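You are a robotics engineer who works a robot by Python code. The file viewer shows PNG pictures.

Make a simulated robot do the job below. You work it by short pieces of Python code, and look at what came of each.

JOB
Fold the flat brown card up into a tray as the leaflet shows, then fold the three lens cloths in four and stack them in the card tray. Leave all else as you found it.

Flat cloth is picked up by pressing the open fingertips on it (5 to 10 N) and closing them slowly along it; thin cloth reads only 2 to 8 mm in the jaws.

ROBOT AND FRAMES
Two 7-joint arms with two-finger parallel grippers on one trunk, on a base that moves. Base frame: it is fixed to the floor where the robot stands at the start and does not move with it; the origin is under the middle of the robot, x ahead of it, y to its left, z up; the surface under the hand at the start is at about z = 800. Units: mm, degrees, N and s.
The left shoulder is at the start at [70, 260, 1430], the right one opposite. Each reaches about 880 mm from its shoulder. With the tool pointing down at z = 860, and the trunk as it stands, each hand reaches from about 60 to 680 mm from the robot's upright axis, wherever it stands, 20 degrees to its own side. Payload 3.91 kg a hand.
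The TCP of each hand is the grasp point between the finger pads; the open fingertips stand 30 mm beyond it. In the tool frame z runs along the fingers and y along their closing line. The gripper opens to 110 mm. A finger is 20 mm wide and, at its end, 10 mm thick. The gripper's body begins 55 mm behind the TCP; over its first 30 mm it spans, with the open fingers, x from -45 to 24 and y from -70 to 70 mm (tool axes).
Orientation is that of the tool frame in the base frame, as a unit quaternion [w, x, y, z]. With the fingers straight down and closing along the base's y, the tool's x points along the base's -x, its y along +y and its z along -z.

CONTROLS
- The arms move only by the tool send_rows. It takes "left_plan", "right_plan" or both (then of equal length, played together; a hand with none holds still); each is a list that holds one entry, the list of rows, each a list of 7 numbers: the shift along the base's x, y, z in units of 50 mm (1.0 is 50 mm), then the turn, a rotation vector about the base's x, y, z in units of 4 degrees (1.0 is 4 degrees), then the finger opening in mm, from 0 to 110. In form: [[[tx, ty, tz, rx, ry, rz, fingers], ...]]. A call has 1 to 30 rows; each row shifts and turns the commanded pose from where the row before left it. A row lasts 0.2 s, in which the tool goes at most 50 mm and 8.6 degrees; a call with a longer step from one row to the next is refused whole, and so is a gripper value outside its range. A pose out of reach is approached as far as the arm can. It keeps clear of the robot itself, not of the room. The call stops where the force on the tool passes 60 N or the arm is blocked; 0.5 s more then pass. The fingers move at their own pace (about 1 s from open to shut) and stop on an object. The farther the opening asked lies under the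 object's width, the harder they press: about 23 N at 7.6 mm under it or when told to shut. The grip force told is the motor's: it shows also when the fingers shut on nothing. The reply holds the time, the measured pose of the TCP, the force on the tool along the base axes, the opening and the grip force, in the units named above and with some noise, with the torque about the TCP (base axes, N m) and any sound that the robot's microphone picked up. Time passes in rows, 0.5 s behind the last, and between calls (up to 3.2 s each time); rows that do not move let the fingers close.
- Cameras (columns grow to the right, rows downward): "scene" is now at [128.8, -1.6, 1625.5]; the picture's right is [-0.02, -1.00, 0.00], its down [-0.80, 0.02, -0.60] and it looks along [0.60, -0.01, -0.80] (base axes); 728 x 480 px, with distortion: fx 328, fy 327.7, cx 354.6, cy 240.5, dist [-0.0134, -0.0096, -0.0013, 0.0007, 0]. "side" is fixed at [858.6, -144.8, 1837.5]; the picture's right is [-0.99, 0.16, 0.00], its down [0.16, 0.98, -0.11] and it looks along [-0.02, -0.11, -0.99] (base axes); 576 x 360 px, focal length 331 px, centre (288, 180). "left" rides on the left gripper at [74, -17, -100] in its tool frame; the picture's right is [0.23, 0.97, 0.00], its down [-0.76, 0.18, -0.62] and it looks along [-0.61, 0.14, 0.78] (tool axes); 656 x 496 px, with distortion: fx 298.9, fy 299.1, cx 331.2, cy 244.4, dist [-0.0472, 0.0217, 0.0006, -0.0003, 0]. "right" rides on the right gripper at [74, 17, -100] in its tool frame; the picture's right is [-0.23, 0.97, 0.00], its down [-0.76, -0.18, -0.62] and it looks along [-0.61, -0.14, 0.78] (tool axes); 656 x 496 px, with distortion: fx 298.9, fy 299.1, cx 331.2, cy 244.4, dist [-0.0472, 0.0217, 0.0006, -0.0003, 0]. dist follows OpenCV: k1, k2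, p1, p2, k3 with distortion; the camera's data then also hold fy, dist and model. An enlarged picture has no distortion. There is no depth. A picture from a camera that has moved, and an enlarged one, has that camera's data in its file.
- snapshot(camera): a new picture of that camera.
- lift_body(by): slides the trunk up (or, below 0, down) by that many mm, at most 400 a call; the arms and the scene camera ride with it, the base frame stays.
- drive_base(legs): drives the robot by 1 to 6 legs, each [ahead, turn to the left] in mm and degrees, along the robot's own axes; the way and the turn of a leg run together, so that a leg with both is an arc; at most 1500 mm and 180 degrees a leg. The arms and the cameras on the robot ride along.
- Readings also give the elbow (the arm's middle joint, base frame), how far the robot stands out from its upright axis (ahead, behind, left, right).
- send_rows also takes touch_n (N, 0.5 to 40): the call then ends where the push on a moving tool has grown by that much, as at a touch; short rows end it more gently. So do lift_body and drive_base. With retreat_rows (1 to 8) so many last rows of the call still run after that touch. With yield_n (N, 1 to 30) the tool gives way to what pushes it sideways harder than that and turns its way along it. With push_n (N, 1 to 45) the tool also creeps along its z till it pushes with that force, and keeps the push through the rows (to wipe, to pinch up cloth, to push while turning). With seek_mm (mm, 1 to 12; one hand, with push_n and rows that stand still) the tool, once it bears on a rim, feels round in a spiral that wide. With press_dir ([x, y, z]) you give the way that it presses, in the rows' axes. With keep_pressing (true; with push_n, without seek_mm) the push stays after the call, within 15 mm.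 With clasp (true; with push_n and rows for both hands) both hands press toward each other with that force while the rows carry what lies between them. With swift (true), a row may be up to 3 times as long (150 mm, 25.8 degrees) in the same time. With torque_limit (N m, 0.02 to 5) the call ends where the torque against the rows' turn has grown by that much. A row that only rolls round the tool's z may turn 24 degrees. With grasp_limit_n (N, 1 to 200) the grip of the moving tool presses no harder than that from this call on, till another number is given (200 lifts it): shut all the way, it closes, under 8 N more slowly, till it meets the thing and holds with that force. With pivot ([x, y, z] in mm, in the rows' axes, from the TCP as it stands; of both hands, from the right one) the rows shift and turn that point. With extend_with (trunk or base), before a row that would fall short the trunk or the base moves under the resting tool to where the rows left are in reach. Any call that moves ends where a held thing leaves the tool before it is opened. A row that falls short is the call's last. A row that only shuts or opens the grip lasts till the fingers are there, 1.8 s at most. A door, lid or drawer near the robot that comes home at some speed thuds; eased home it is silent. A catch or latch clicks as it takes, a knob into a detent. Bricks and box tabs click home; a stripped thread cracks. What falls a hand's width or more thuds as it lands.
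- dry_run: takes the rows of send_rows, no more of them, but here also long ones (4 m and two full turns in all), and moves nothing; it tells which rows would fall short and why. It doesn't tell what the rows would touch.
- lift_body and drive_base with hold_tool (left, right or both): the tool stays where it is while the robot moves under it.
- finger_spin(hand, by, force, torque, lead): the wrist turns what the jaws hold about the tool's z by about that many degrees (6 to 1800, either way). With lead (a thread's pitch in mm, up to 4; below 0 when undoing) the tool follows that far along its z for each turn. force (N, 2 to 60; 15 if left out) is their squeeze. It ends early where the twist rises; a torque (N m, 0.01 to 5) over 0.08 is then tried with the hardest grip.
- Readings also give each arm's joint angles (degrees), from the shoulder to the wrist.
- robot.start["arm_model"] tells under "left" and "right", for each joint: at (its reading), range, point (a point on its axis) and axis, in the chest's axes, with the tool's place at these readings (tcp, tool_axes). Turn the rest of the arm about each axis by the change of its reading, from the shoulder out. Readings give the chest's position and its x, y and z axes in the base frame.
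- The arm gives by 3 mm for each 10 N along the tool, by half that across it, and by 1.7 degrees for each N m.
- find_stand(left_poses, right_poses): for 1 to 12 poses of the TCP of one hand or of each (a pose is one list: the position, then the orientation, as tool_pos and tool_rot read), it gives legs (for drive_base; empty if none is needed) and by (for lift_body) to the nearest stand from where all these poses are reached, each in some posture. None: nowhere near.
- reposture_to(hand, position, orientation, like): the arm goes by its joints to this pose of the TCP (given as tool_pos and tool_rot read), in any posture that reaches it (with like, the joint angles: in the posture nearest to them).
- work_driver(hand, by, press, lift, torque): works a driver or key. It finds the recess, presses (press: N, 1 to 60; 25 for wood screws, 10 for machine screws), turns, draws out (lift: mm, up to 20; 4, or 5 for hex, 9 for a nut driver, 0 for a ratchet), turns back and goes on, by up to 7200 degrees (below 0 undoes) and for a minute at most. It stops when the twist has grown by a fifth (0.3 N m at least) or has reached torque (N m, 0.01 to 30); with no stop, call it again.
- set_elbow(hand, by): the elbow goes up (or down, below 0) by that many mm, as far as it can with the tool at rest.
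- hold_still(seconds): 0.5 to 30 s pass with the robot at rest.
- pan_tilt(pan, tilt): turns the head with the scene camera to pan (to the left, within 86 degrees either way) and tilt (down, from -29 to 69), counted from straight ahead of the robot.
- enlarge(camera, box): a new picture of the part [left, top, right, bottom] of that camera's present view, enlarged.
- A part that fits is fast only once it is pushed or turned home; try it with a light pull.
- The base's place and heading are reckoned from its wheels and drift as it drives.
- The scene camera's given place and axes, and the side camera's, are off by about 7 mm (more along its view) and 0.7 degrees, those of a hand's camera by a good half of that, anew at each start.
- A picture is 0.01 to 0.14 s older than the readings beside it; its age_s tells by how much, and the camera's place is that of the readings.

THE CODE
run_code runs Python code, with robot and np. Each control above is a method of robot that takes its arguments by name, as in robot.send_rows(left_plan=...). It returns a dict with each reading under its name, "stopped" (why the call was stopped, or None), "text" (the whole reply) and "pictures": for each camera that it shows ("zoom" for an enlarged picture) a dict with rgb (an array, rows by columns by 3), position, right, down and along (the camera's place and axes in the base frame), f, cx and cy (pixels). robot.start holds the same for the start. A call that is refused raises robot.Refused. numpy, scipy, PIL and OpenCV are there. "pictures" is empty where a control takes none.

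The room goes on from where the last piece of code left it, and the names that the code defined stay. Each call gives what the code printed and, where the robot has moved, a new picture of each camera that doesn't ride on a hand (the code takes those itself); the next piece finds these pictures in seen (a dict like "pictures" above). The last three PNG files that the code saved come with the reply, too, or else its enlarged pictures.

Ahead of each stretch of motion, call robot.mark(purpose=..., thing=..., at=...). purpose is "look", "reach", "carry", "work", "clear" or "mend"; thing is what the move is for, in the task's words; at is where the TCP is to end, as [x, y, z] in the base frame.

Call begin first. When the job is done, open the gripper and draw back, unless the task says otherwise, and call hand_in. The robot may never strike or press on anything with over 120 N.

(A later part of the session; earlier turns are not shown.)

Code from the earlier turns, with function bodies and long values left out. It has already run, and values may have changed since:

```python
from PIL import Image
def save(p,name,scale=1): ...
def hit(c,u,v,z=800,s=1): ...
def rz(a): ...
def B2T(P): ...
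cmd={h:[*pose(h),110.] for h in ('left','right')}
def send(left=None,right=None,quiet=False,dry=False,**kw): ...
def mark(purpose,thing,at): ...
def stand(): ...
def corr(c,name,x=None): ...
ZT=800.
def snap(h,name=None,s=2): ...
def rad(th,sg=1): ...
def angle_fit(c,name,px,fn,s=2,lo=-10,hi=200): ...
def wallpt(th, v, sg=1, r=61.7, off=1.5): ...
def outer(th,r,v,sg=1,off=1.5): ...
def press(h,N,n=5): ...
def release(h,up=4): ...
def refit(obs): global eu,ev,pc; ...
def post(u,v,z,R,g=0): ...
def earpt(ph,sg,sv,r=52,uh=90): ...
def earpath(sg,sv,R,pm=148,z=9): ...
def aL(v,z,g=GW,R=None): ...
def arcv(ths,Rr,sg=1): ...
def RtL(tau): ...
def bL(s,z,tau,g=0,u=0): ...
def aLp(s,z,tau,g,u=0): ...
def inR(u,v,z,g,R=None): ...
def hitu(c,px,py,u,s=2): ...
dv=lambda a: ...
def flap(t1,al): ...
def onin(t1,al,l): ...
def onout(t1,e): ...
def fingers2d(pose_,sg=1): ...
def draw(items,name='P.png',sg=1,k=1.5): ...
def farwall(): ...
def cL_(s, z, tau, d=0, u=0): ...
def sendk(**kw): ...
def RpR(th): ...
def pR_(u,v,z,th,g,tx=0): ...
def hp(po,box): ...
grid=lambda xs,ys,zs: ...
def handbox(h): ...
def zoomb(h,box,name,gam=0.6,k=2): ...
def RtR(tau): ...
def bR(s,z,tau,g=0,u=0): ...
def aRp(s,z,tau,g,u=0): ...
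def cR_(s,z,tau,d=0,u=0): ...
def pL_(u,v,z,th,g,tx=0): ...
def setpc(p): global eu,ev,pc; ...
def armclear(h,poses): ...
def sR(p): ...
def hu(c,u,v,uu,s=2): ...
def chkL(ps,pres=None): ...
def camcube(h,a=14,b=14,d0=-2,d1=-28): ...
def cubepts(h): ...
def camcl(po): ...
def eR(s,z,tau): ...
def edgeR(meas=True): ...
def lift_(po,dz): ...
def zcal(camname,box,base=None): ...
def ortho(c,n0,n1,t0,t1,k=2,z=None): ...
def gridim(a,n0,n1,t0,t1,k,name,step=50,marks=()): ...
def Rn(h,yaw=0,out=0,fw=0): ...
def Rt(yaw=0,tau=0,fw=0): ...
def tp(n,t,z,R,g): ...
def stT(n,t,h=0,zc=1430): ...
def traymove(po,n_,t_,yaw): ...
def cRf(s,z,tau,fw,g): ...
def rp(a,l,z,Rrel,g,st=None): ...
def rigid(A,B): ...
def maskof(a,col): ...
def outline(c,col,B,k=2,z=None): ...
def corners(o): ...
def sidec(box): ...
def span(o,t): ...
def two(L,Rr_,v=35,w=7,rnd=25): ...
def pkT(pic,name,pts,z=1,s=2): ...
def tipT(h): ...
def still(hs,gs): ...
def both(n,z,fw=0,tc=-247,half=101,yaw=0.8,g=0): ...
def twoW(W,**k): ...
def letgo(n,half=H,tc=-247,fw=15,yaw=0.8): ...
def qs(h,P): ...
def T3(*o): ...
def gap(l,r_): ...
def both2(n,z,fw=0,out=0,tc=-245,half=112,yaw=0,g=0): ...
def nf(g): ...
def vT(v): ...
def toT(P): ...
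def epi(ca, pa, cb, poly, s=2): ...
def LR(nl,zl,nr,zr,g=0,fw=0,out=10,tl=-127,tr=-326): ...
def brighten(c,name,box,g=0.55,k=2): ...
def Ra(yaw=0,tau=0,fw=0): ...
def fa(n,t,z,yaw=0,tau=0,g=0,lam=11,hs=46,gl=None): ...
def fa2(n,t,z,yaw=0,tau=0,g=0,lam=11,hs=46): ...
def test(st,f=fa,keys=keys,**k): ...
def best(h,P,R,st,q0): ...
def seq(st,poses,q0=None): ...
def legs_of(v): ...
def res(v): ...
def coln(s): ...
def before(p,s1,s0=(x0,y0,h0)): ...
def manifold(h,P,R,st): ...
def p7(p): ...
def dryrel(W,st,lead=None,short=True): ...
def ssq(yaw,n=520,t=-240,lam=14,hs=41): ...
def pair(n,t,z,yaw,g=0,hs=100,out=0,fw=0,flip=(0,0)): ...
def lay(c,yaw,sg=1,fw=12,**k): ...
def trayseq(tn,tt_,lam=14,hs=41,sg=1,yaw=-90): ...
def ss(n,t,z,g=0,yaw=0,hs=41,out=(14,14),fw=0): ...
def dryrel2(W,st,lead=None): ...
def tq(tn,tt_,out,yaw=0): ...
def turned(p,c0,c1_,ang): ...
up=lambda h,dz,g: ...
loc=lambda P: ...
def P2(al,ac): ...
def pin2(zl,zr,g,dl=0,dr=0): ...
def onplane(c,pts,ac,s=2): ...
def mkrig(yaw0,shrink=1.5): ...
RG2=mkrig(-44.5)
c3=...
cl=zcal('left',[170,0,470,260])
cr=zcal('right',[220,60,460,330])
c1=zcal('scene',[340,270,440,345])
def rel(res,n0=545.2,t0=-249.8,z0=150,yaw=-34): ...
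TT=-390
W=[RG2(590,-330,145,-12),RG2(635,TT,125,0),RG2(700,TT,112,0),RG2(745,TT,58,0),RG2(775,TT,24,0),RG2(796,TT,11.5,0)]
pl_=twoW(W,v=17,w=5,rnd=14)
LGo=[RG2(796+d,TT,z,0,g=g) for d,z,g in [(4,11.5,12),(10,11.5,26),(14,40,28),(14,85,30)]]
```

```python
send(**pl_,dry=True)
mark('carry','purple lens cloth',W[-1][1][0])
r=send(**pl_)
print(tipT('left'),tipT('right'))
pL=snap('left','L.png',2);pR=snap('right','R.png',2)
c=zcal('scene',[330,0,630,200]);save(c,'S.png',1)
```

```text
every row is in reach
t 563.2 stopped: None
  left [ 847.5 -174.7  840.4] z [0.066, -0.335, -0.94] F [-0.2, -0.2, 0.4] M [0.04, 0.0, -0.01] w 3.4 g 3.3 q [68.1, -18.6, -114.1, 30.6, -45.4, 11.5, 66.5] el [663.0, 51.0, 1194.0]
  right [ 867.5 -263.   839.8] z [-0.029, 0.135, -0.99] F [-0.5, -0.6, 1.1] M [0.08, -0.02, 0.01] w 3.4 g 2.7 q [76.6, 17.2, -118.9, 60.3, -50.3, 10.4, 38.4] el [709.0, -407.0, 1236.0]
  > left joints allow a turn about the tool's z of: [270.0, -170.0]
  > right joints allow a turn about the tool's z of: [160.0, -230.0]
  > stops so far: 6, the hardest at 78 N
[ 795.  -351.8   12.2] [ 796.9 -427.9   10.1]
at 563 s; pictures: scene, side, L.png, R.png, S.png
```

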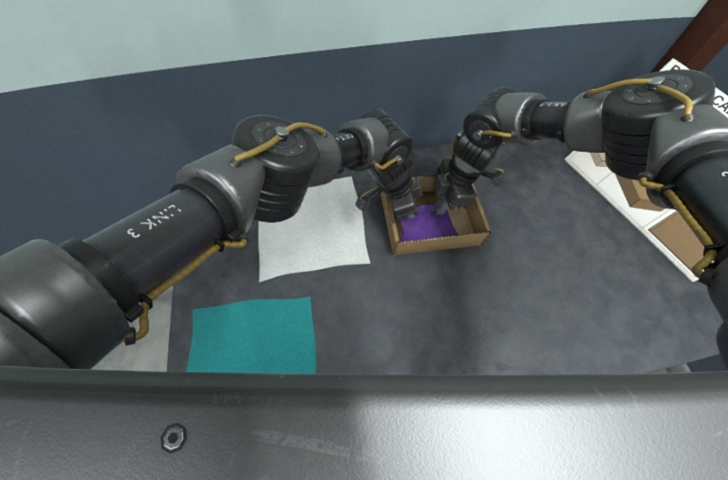

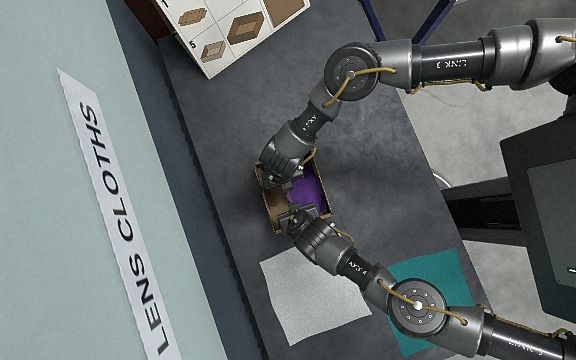

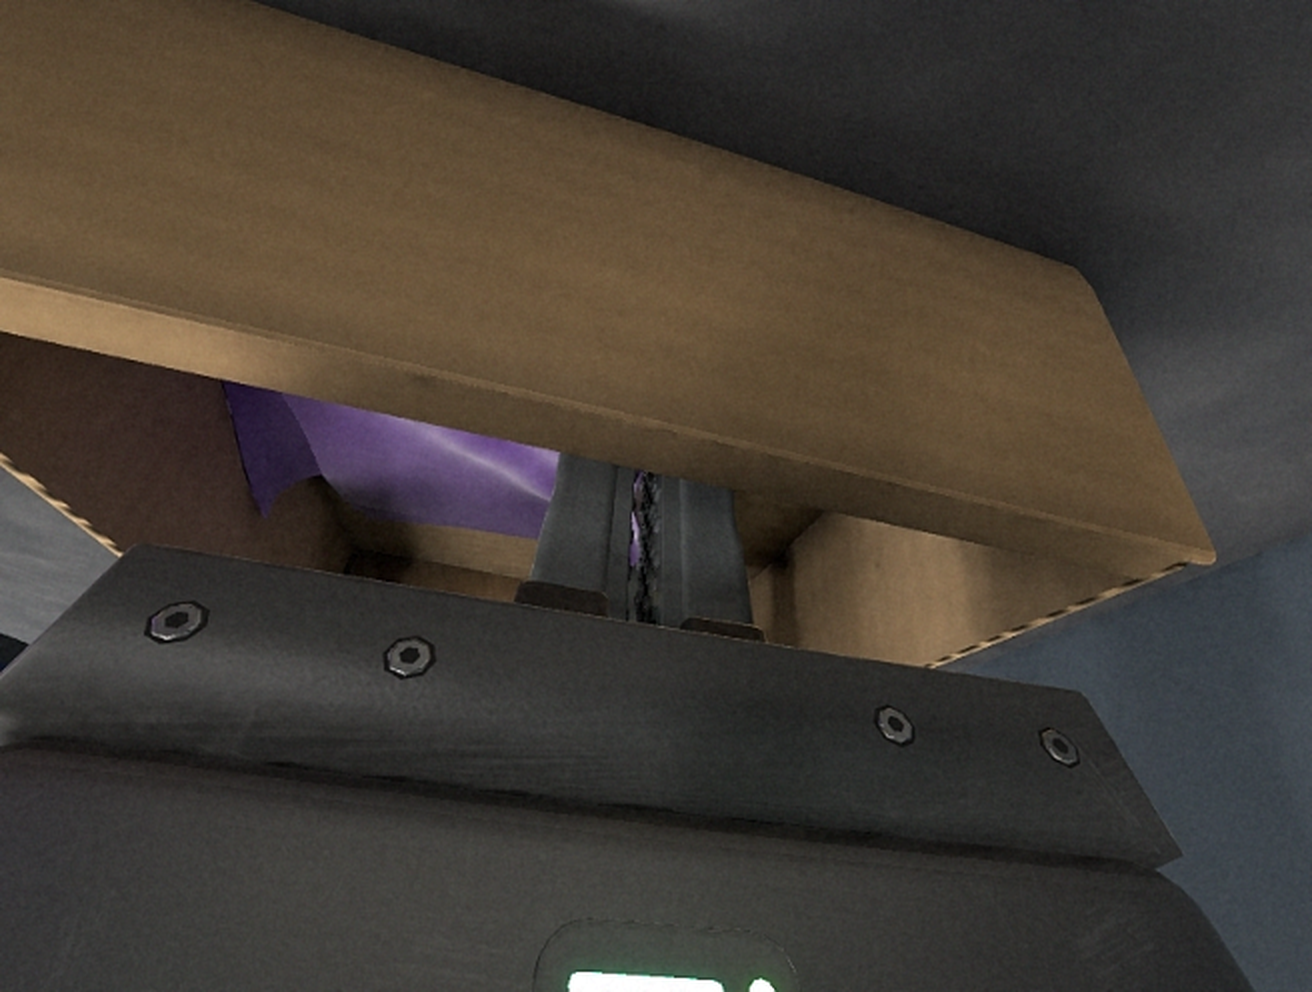

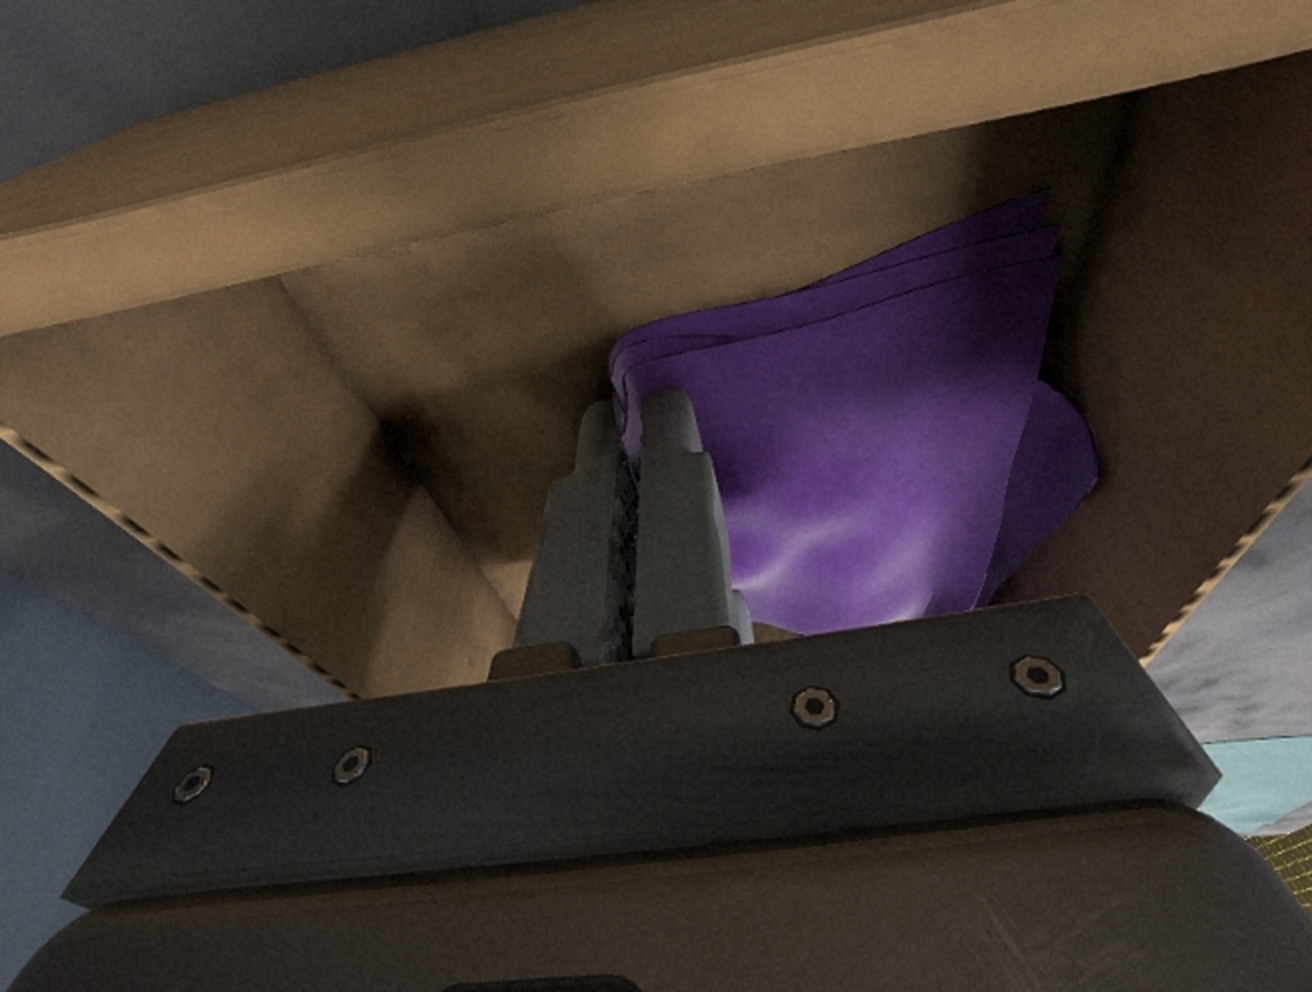

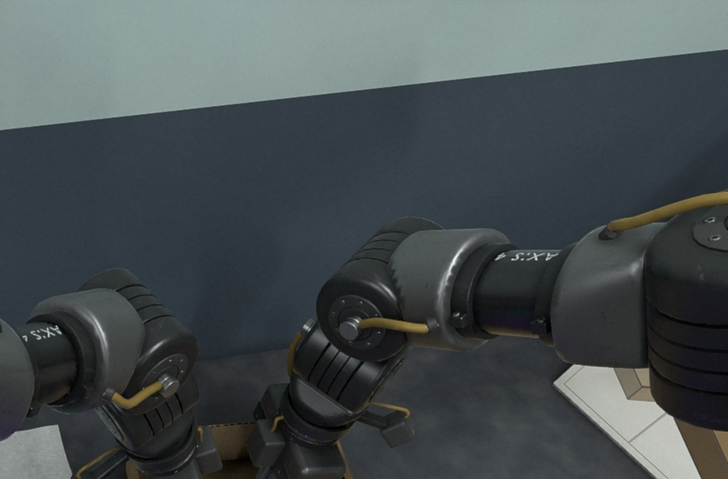

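```python
c1=zcal('scene',[375,170,495,260]);brighten(c1,'S.png',None,1.0) if False else save(c1,'S.png',1)
c2=zcal('side',[245,150,345,240]);save(c2,'D.png',1)
c3=zcal('right',[330,60,630,330]);save(c3,'R.png',1)
```

```text
at 563 s; pictures: S.png, D.png, R.png
```

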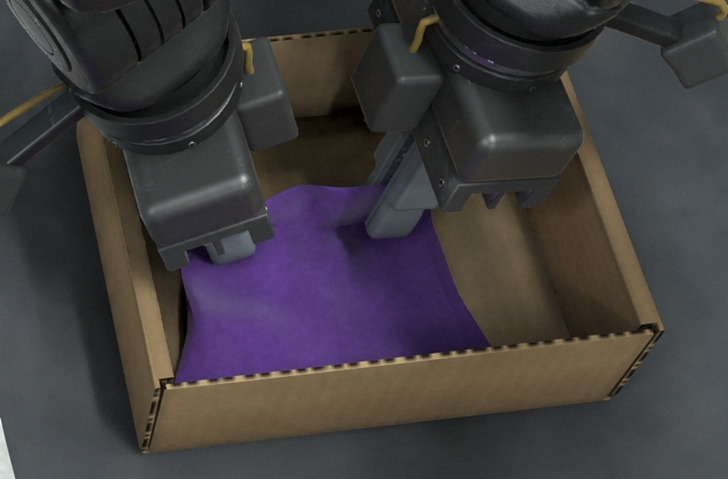

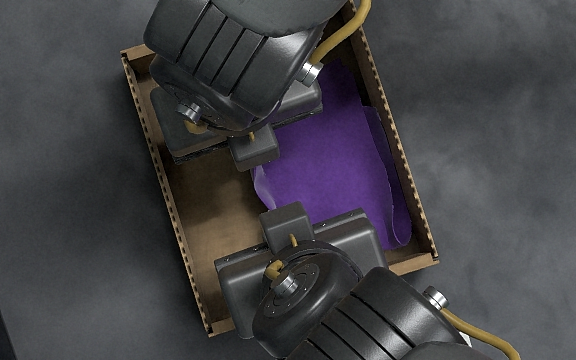

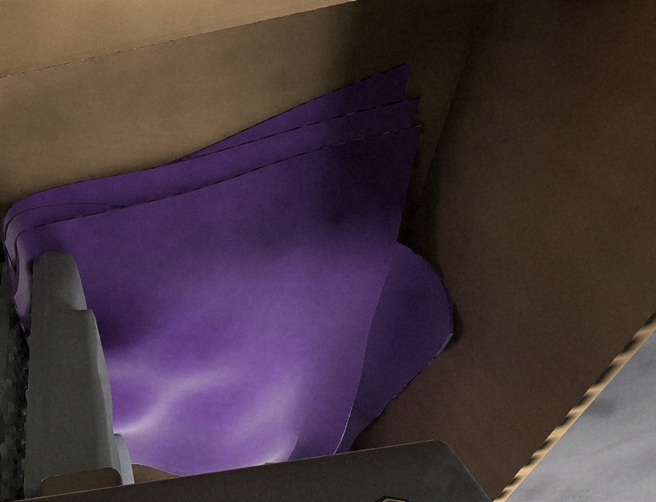

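```python
cs=sidec([250,155,340,245])
a=ortho(cs,650,870,-520,-280,4,ZT+6);a=((a/255.)**0.65*255).astype('u1');gridim(a,650,870,-520,-280,4,'D.png',20)
cr=corr(pR,'right')
a=ortho(cr,650,870,-520,-280,4,ZT+6);a=((a/255.)**0.65*255).astype('u1');gridim(a,650,870,-520,-280,4,'R.png',20)
c4=zcal('left',[80,140,330,300]);save(c4,'L.png',1)
```

```text
at 563 s; pictures: D.png, R.png, L.png
```

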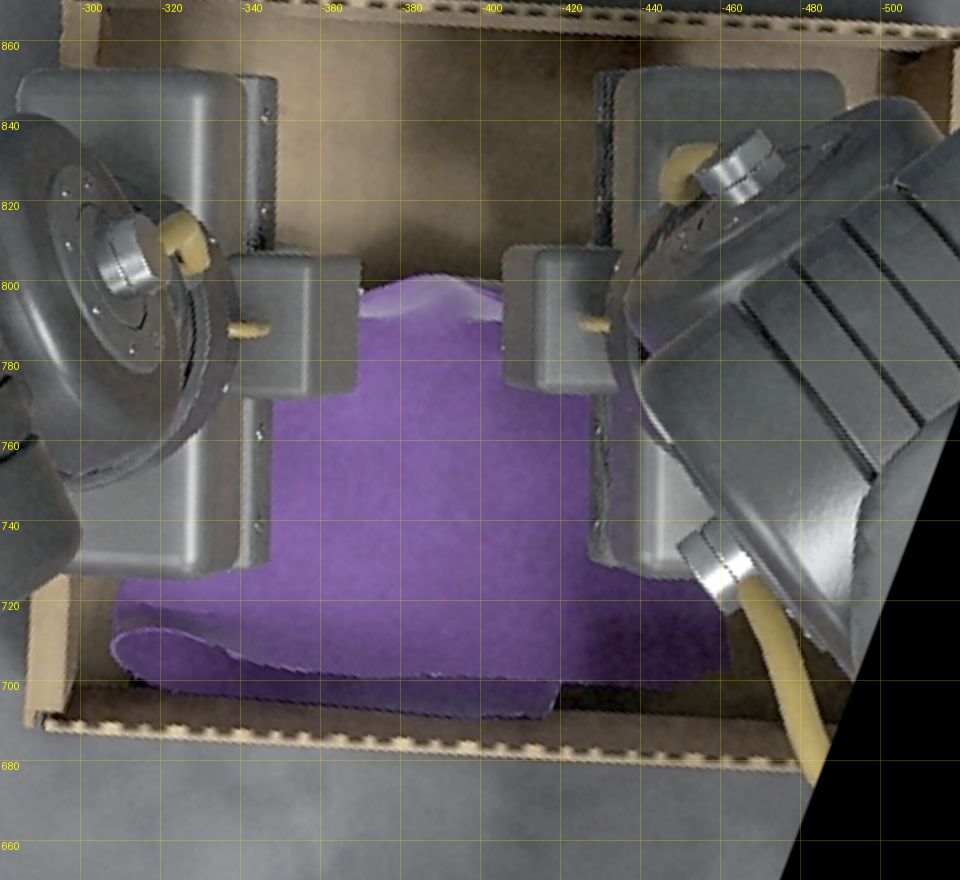

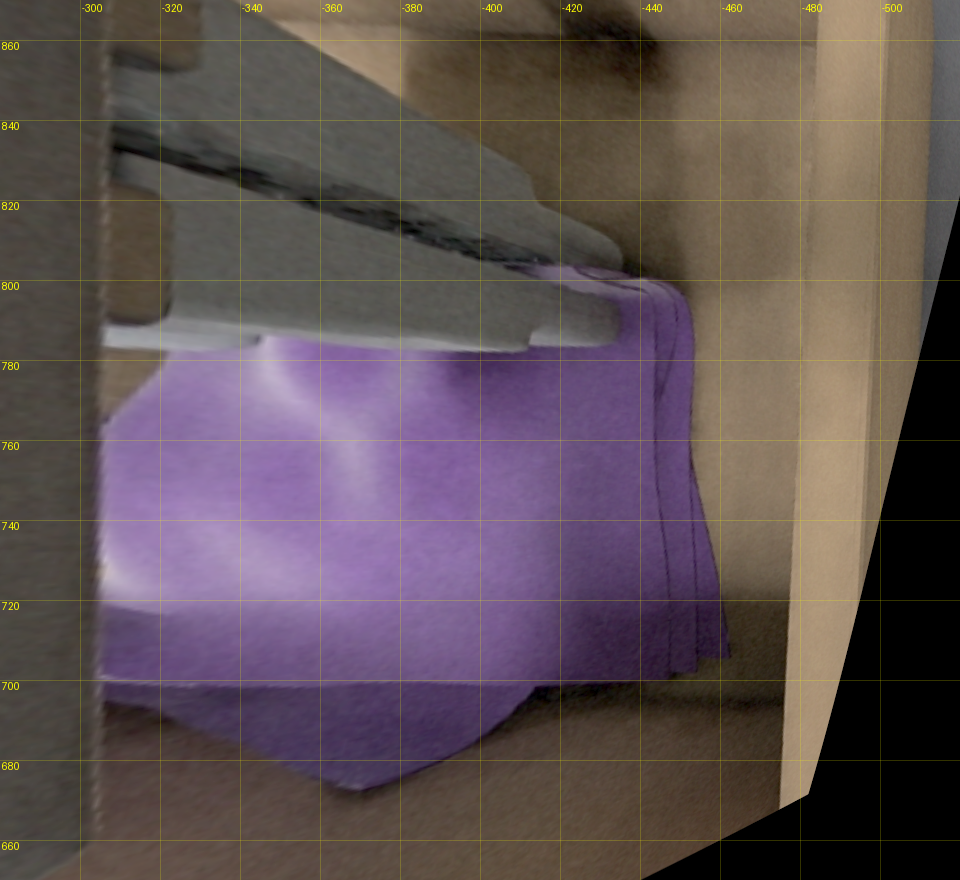

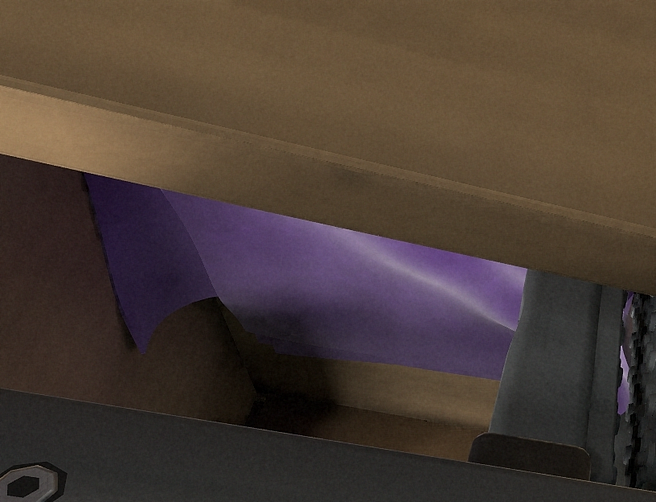

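```python
cS=zcal('scene',[375,170,495,260]);cD=sidec([245,150,345,240])
print(cS['rgb'].shape,cD['rgb'].shape)
save(cS,'S.png',2);save(cD,'D.png',2)
for W_ in ([RG2(810,-393,11.5,0),RG2(822,-398,11.5,0),RG2(832,-398,11.5,0,g=26),RG2(836,-398,40,0,g=26),RG2(836,-398,85,0,g=26)],):
    send(left=[w[0] for w in W_],right=[w[1] for w in W_],dry=True)
```

```text
(479, 728, 3) (360, 576, 3)
left hand would fall short: row 2, 3 (row 2: joint 2, 3 at its end (1 is at the shoulder); short by 4.0 mm and 0.0 degrees; another posture of the arm reaches the last pose; with extend_with the robot looks for a place from which the rows are in reach)
at 563 s; pictures: scene, side, S.png, D.png
```

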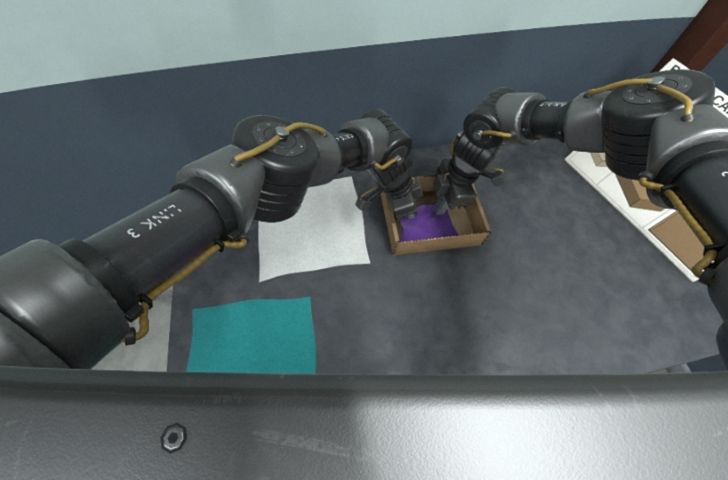

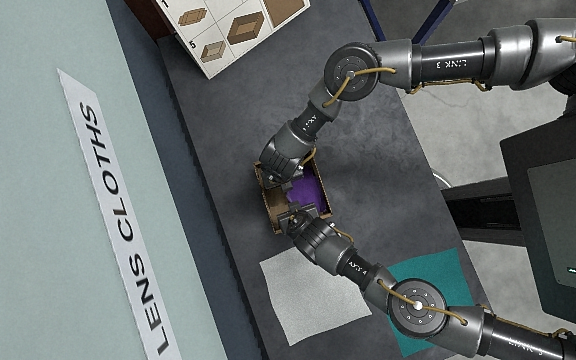

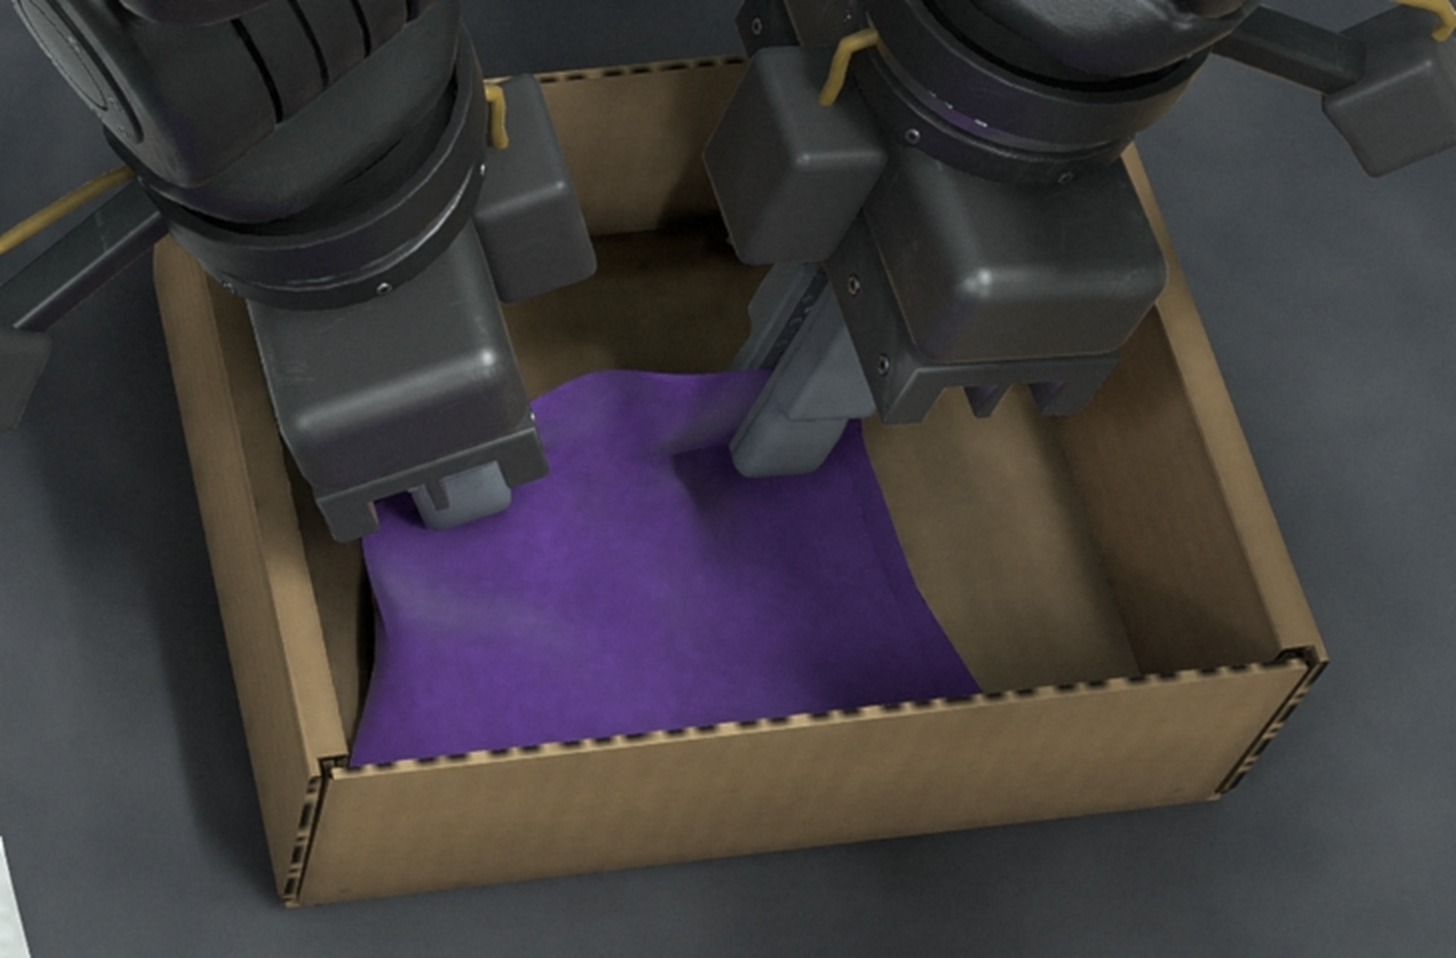

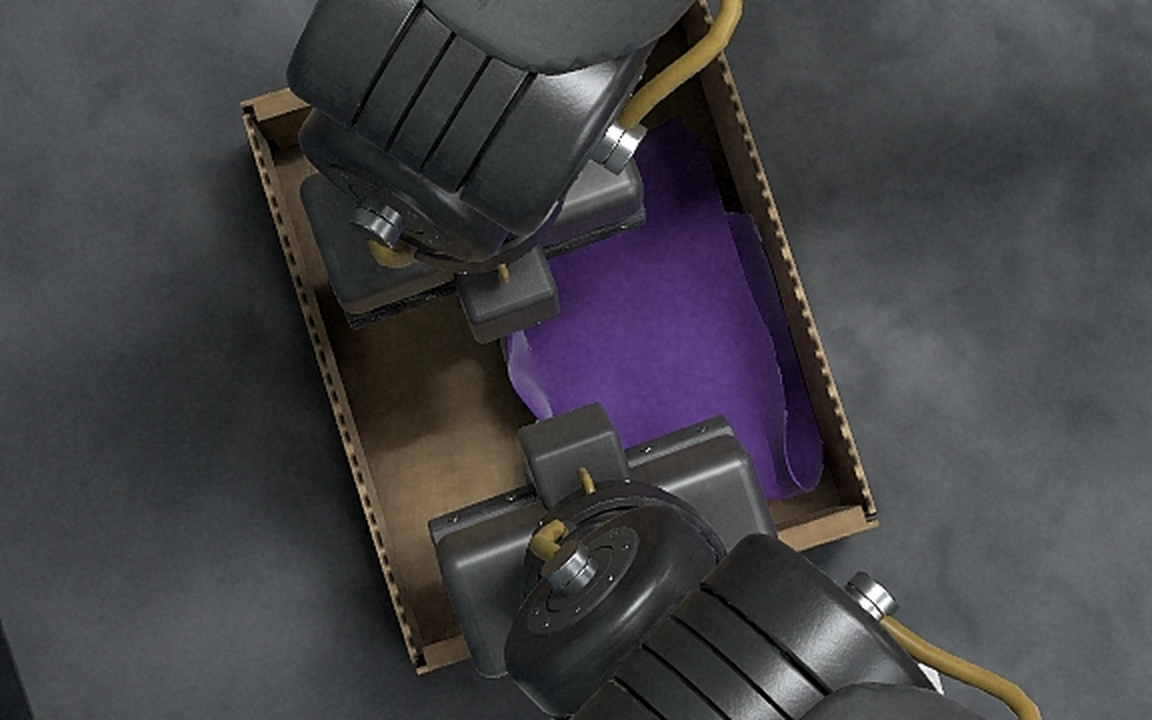

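```python
for nm,(u,v),z in (('near-left bottom',(285,905),0),('near-right bottom',(1218,797),0),('near-left top',(318,765),64),('near-right top',(1326,660),64)):
    print(nm,B2T(hit(cS,u,v,ZT+z,2))[:2].round(1))
for nm,(u,v) in (('near-left top',(876,522)),('far-left top',(420,672)),('far-right top',(240,104))):
    print(nm,B2T(hit(cD,u,v,ZT+64,2))[:2].round(1))
for W_ in ([RG2(806,-390,11.5,0),RG2(816,-390,11.5,0),RG2(826,-390,11.5,0,g=26),RG2(830,-390,40,0,g=26),RG2(830,-390,85,0,g=26)],
           [RG2(806,-390,11.5,0,-3),RG2(820,-392,11.5,-2,-6),RG2(830,-392,11.5,-2,-6,g=26),RG2(832,-392,40,-2,-6,g=26),RG2(830,-390,85,0,-6,g=26)]):
    send(left=[w[0] for w in W_],right=[w[1] for w in W_],dry=True)
```

```text
near-left bottom [ 698.4 -288.2]
near-right bottom [ 687.8 -503.7]
near-left top [ 699.6 -288.8]
near-right top [ 686.8 -504.6]
near-left top [ 697.  -289.9]
far-left top [ 870.9 -298.4]
far-right top [ 860.2 -516.4]
left hand would fall short: row 3 (row 3: the arm would meet the robot's body; short by 10.0 mm and 0.0 degrees; another posture of the arm reaches the last pose; with extend_with the robot looks for a place from which the rows are in reach)
every row is in reach
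at 563 s; pictures: scene, side
```

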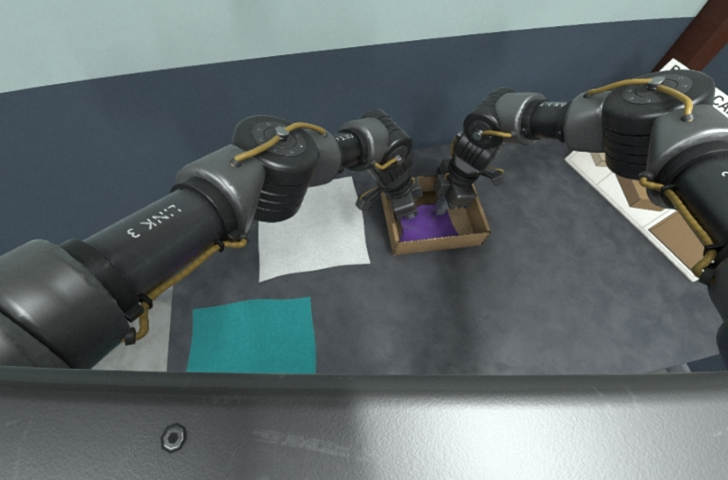

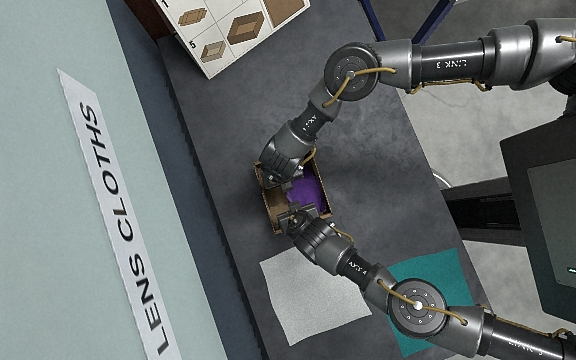

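```python
cl=corr(pL,'left');cr=corr(pR,'right')
print(T3((cr,1098,483,2),(cl,265,515,2)))
print(T3((cr,1098,483,2),(cD,752,214,2)))
print(T3((cl,265,515,2),(cD,752,214,2)))
c3=zcal('right',[270,130,400,260]);save(c3,'R.png',2)
cD2=sidec([290,165,330,225]);a=cD2['rgb'].astype(float)/255;Image.fromarray(((a/np.percentile(a,99)).clip(0,1)**0.6*255).astype('u1')).resize((a.shape[1]*3,a.shape[0]*3),Image.LANCZOS).save('D.png')
```

```text
([697.1, -405.0, 33.7], [0.9, 0.9])
([697.4, -411.8, 38.9], [3.1, 3.1])
([693.3, -414.0, 29.2], [0.0, 0.0])
at 563 s; pictures: R.png, D.png
```

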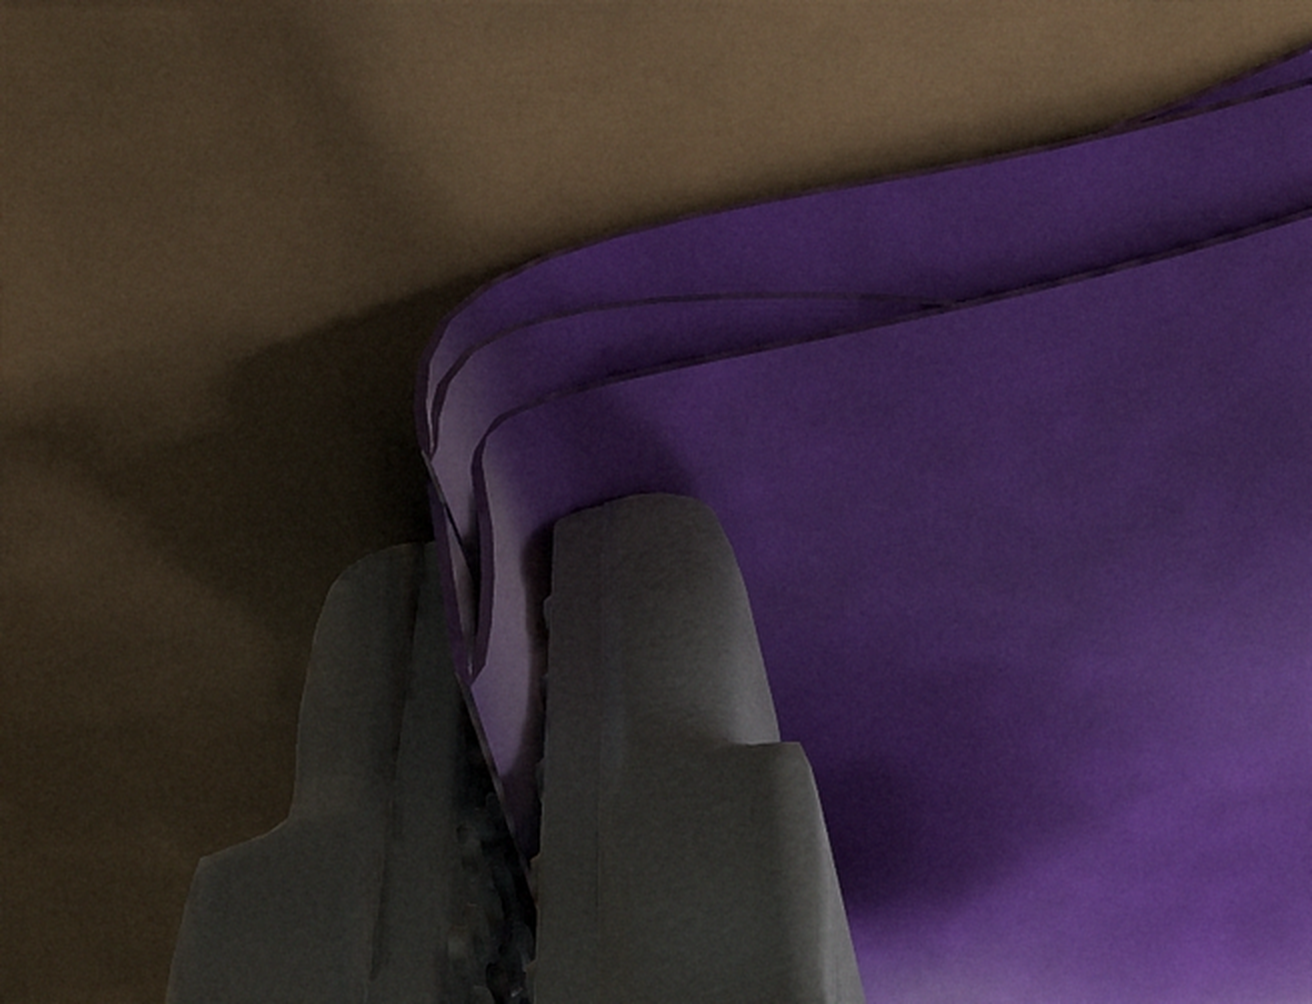

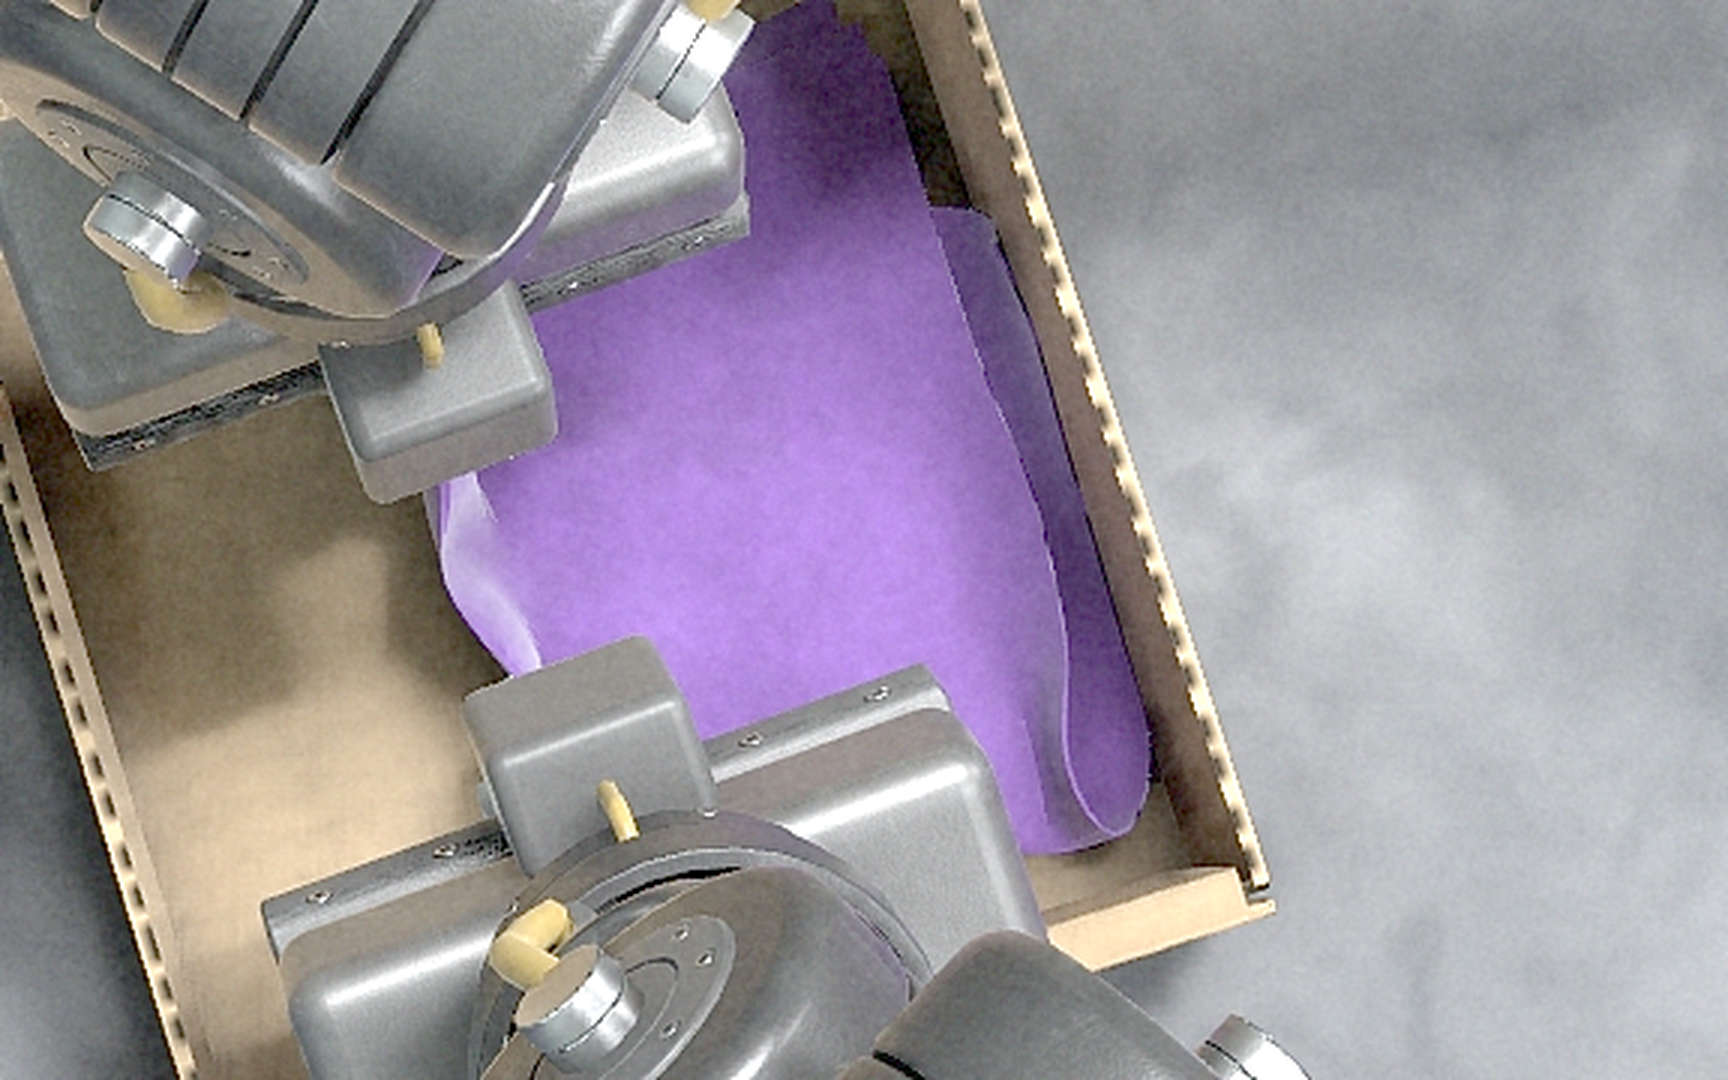

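```python
W=[RG2(806,-391,11.5,-1,-3),RG2(820,-394,11.5,-2,-6)]
LGo=[RG2(823,-394,11.5,-2,-6,g=12),RG2(829,-394,11.5,-2,-6,g=24),RG2(829,-394,11.5,-2,-6,g=24),RG2(832,-394,26,-2,-6,g=24),RG2(832,-393,50,-2,-6,g=26),RG2(826,-390,85,0,-6,g=30)]
A=W+LGo
send(left=[w[0] for w in A],right=[w[1] for w in A],dry=True)
mark('carry','purple lens cloth',W[-1][1][0])
r=send(**twoW(W,v=8,w=3,rnd=5))
print(tipT('left'),tipT('right'))
cD2=sidec([255,160,335,235]);a=ortho(cD2,670,880,-520,-280,4,ZT+6);a=((a/255.)**0.65*255).astype('u1');gridim(a,670,880,-520,-280,4,'D.png',20)
pR=snap('right','R.png',2)
```

```text
every row is in reach
t 564.6 stopped: None
  left [ 870.9 -174.1  840.9] z [0.147, -0.325, -0.934] F [-0.1, -0.5, -0.1] M [0.05, 0.0, 0.0] w 3.4 g 3.5 q [67.6, -20.7, -117.4, 25.4, -42.1, 11.7, 63.2] el [657.0, 39.0, 1192.0]
  right [ 887.4 -263.2  840.6] z [0.081, 0.158, -0.984] F [-0.2, -0.1, 1.2] M [0.0, 0.02, 0.01] w 3.4 g 2.9 q [76.0, 19.2, -117.4, 62.1, -45.8, 4.8, 38.8] el [705.0, -419.0, 1234.0]
  > left joints allow a turn about the tool's z of: [260.0, -40.0]
  > right joints allow a turn about the tool's z of: [350.0, -230.0]
  > stops so far: 6, the hardest at 78 N
[ 820.5 -356.1   12.9] [ 819.7 -432.1   11.1]
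at 565 s; pictures: scene, side, D.png, R.png
```

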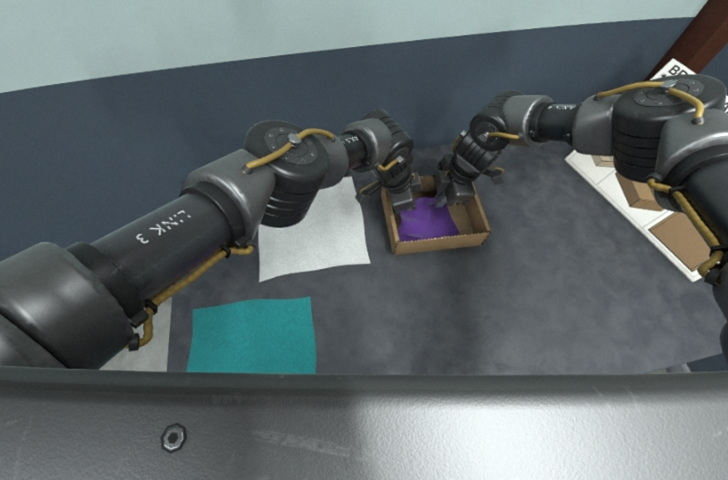

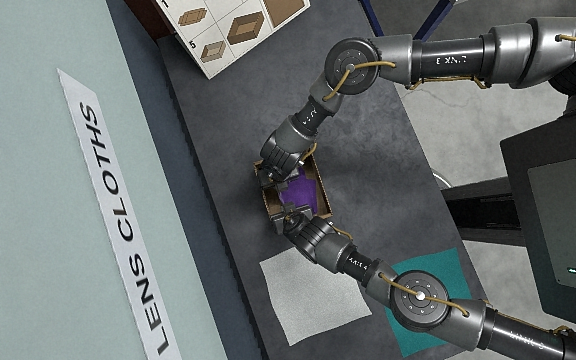

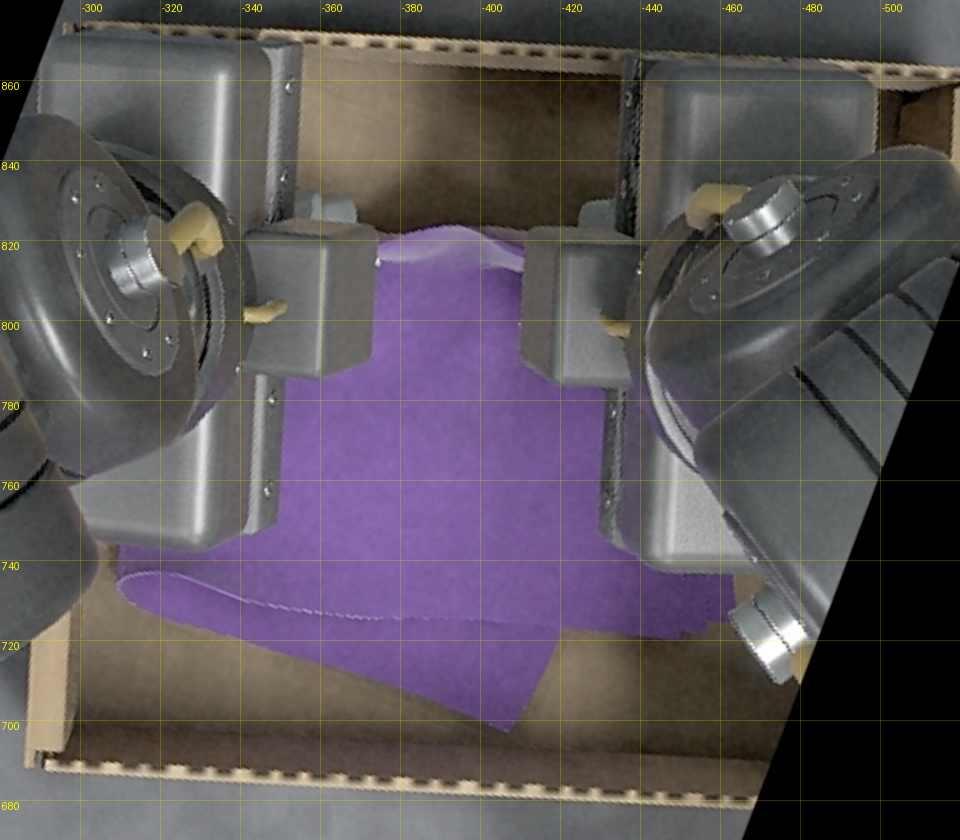

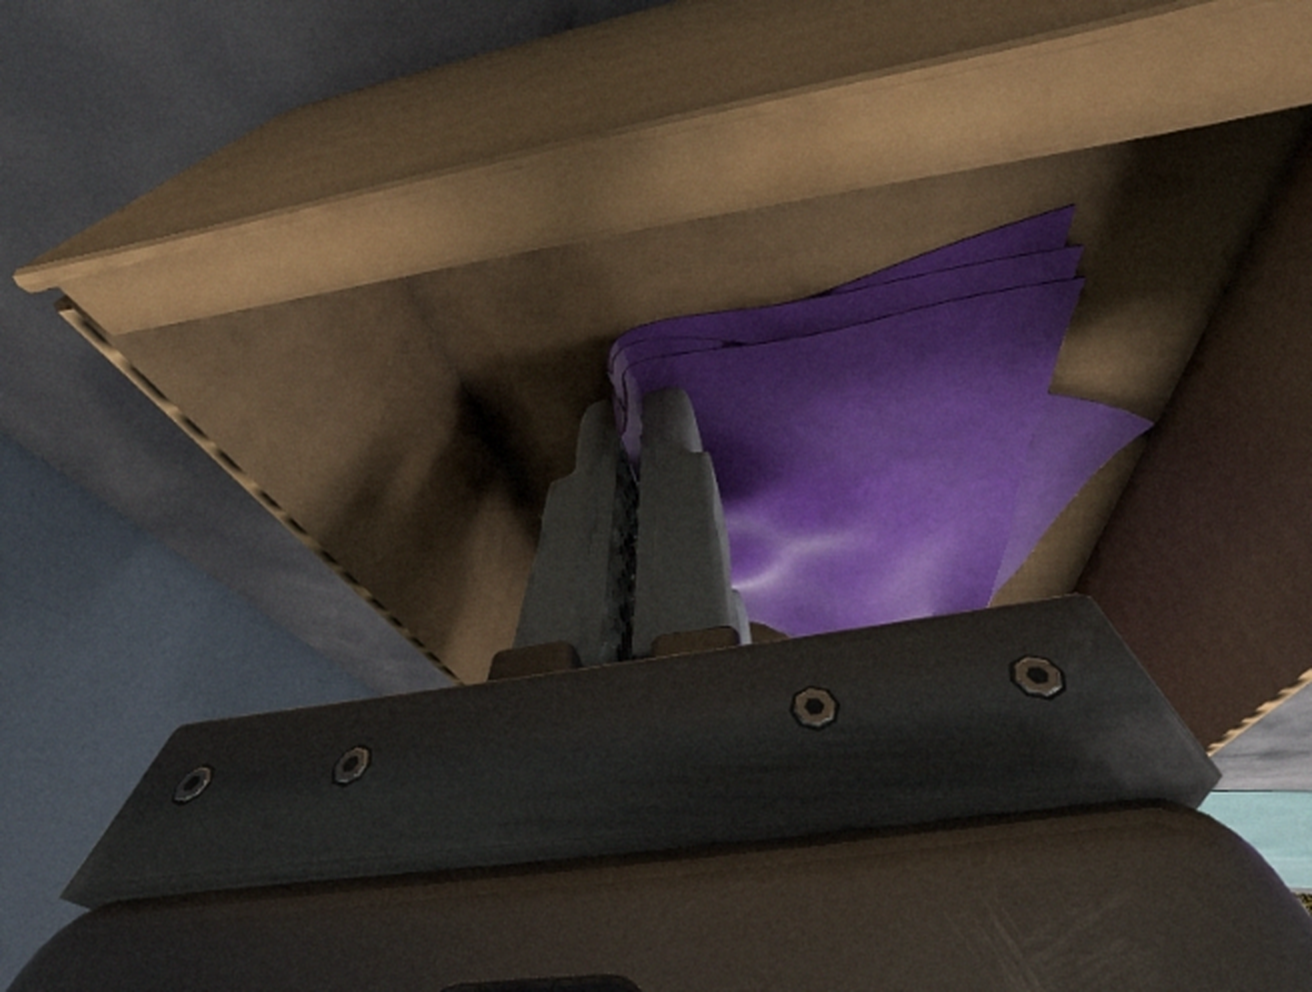

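```python
mark('clear','purple lens cloth',LGo[-1][1][0])
r=send(left=[w[0] for w in LGo],right=[w[1] for w in LGo])
cD2=sidec([255,160,335,235]);a=ortho(cD2,670,880,-520,-280,4,ZT+6);a=((a/255.)**0.65*255).astype('u1');gridim(a,670,880,-520,-280,4,'D.png',20)
pR=snap('right','R.png',2);pL=snap('left','L.png',2)
```

```text
t 566.9 stopped: None
  left [ 874.3 -168.8  914.1] z [0.16, -0.321, -0.934] F [0.0, -0.5, -0.1] M [0.05, -0.01, 0.0] w 30.4 g 0.0 q [79.3, -12.9, -115.1, 49.2, -44.8, 5.5, 76.9] el [697.0, 88.0, 1254.0]
  right [ 893.6 -257.8  913.6] z [0.078, 0.155, -0.985] F [-0.1, -0.1, 1.3] M [0.0, -0.01, 0.02] w 30.6 g 0.0 q [84.5, 21.4, -116.6, 70.9, -51.5, 5.8, 42.2] el [713.0, -433.0, 1285.9]
  > left joints allow a turn about the tool's z of: [270.0, -170.0]
  > right joints allow a turn about the tool's z of: [150.0, -230.0]
  > stops so far: 6, the hardest at 78 N
at 567 s; pictures: scene, side, D.png, R.png, L.png
```

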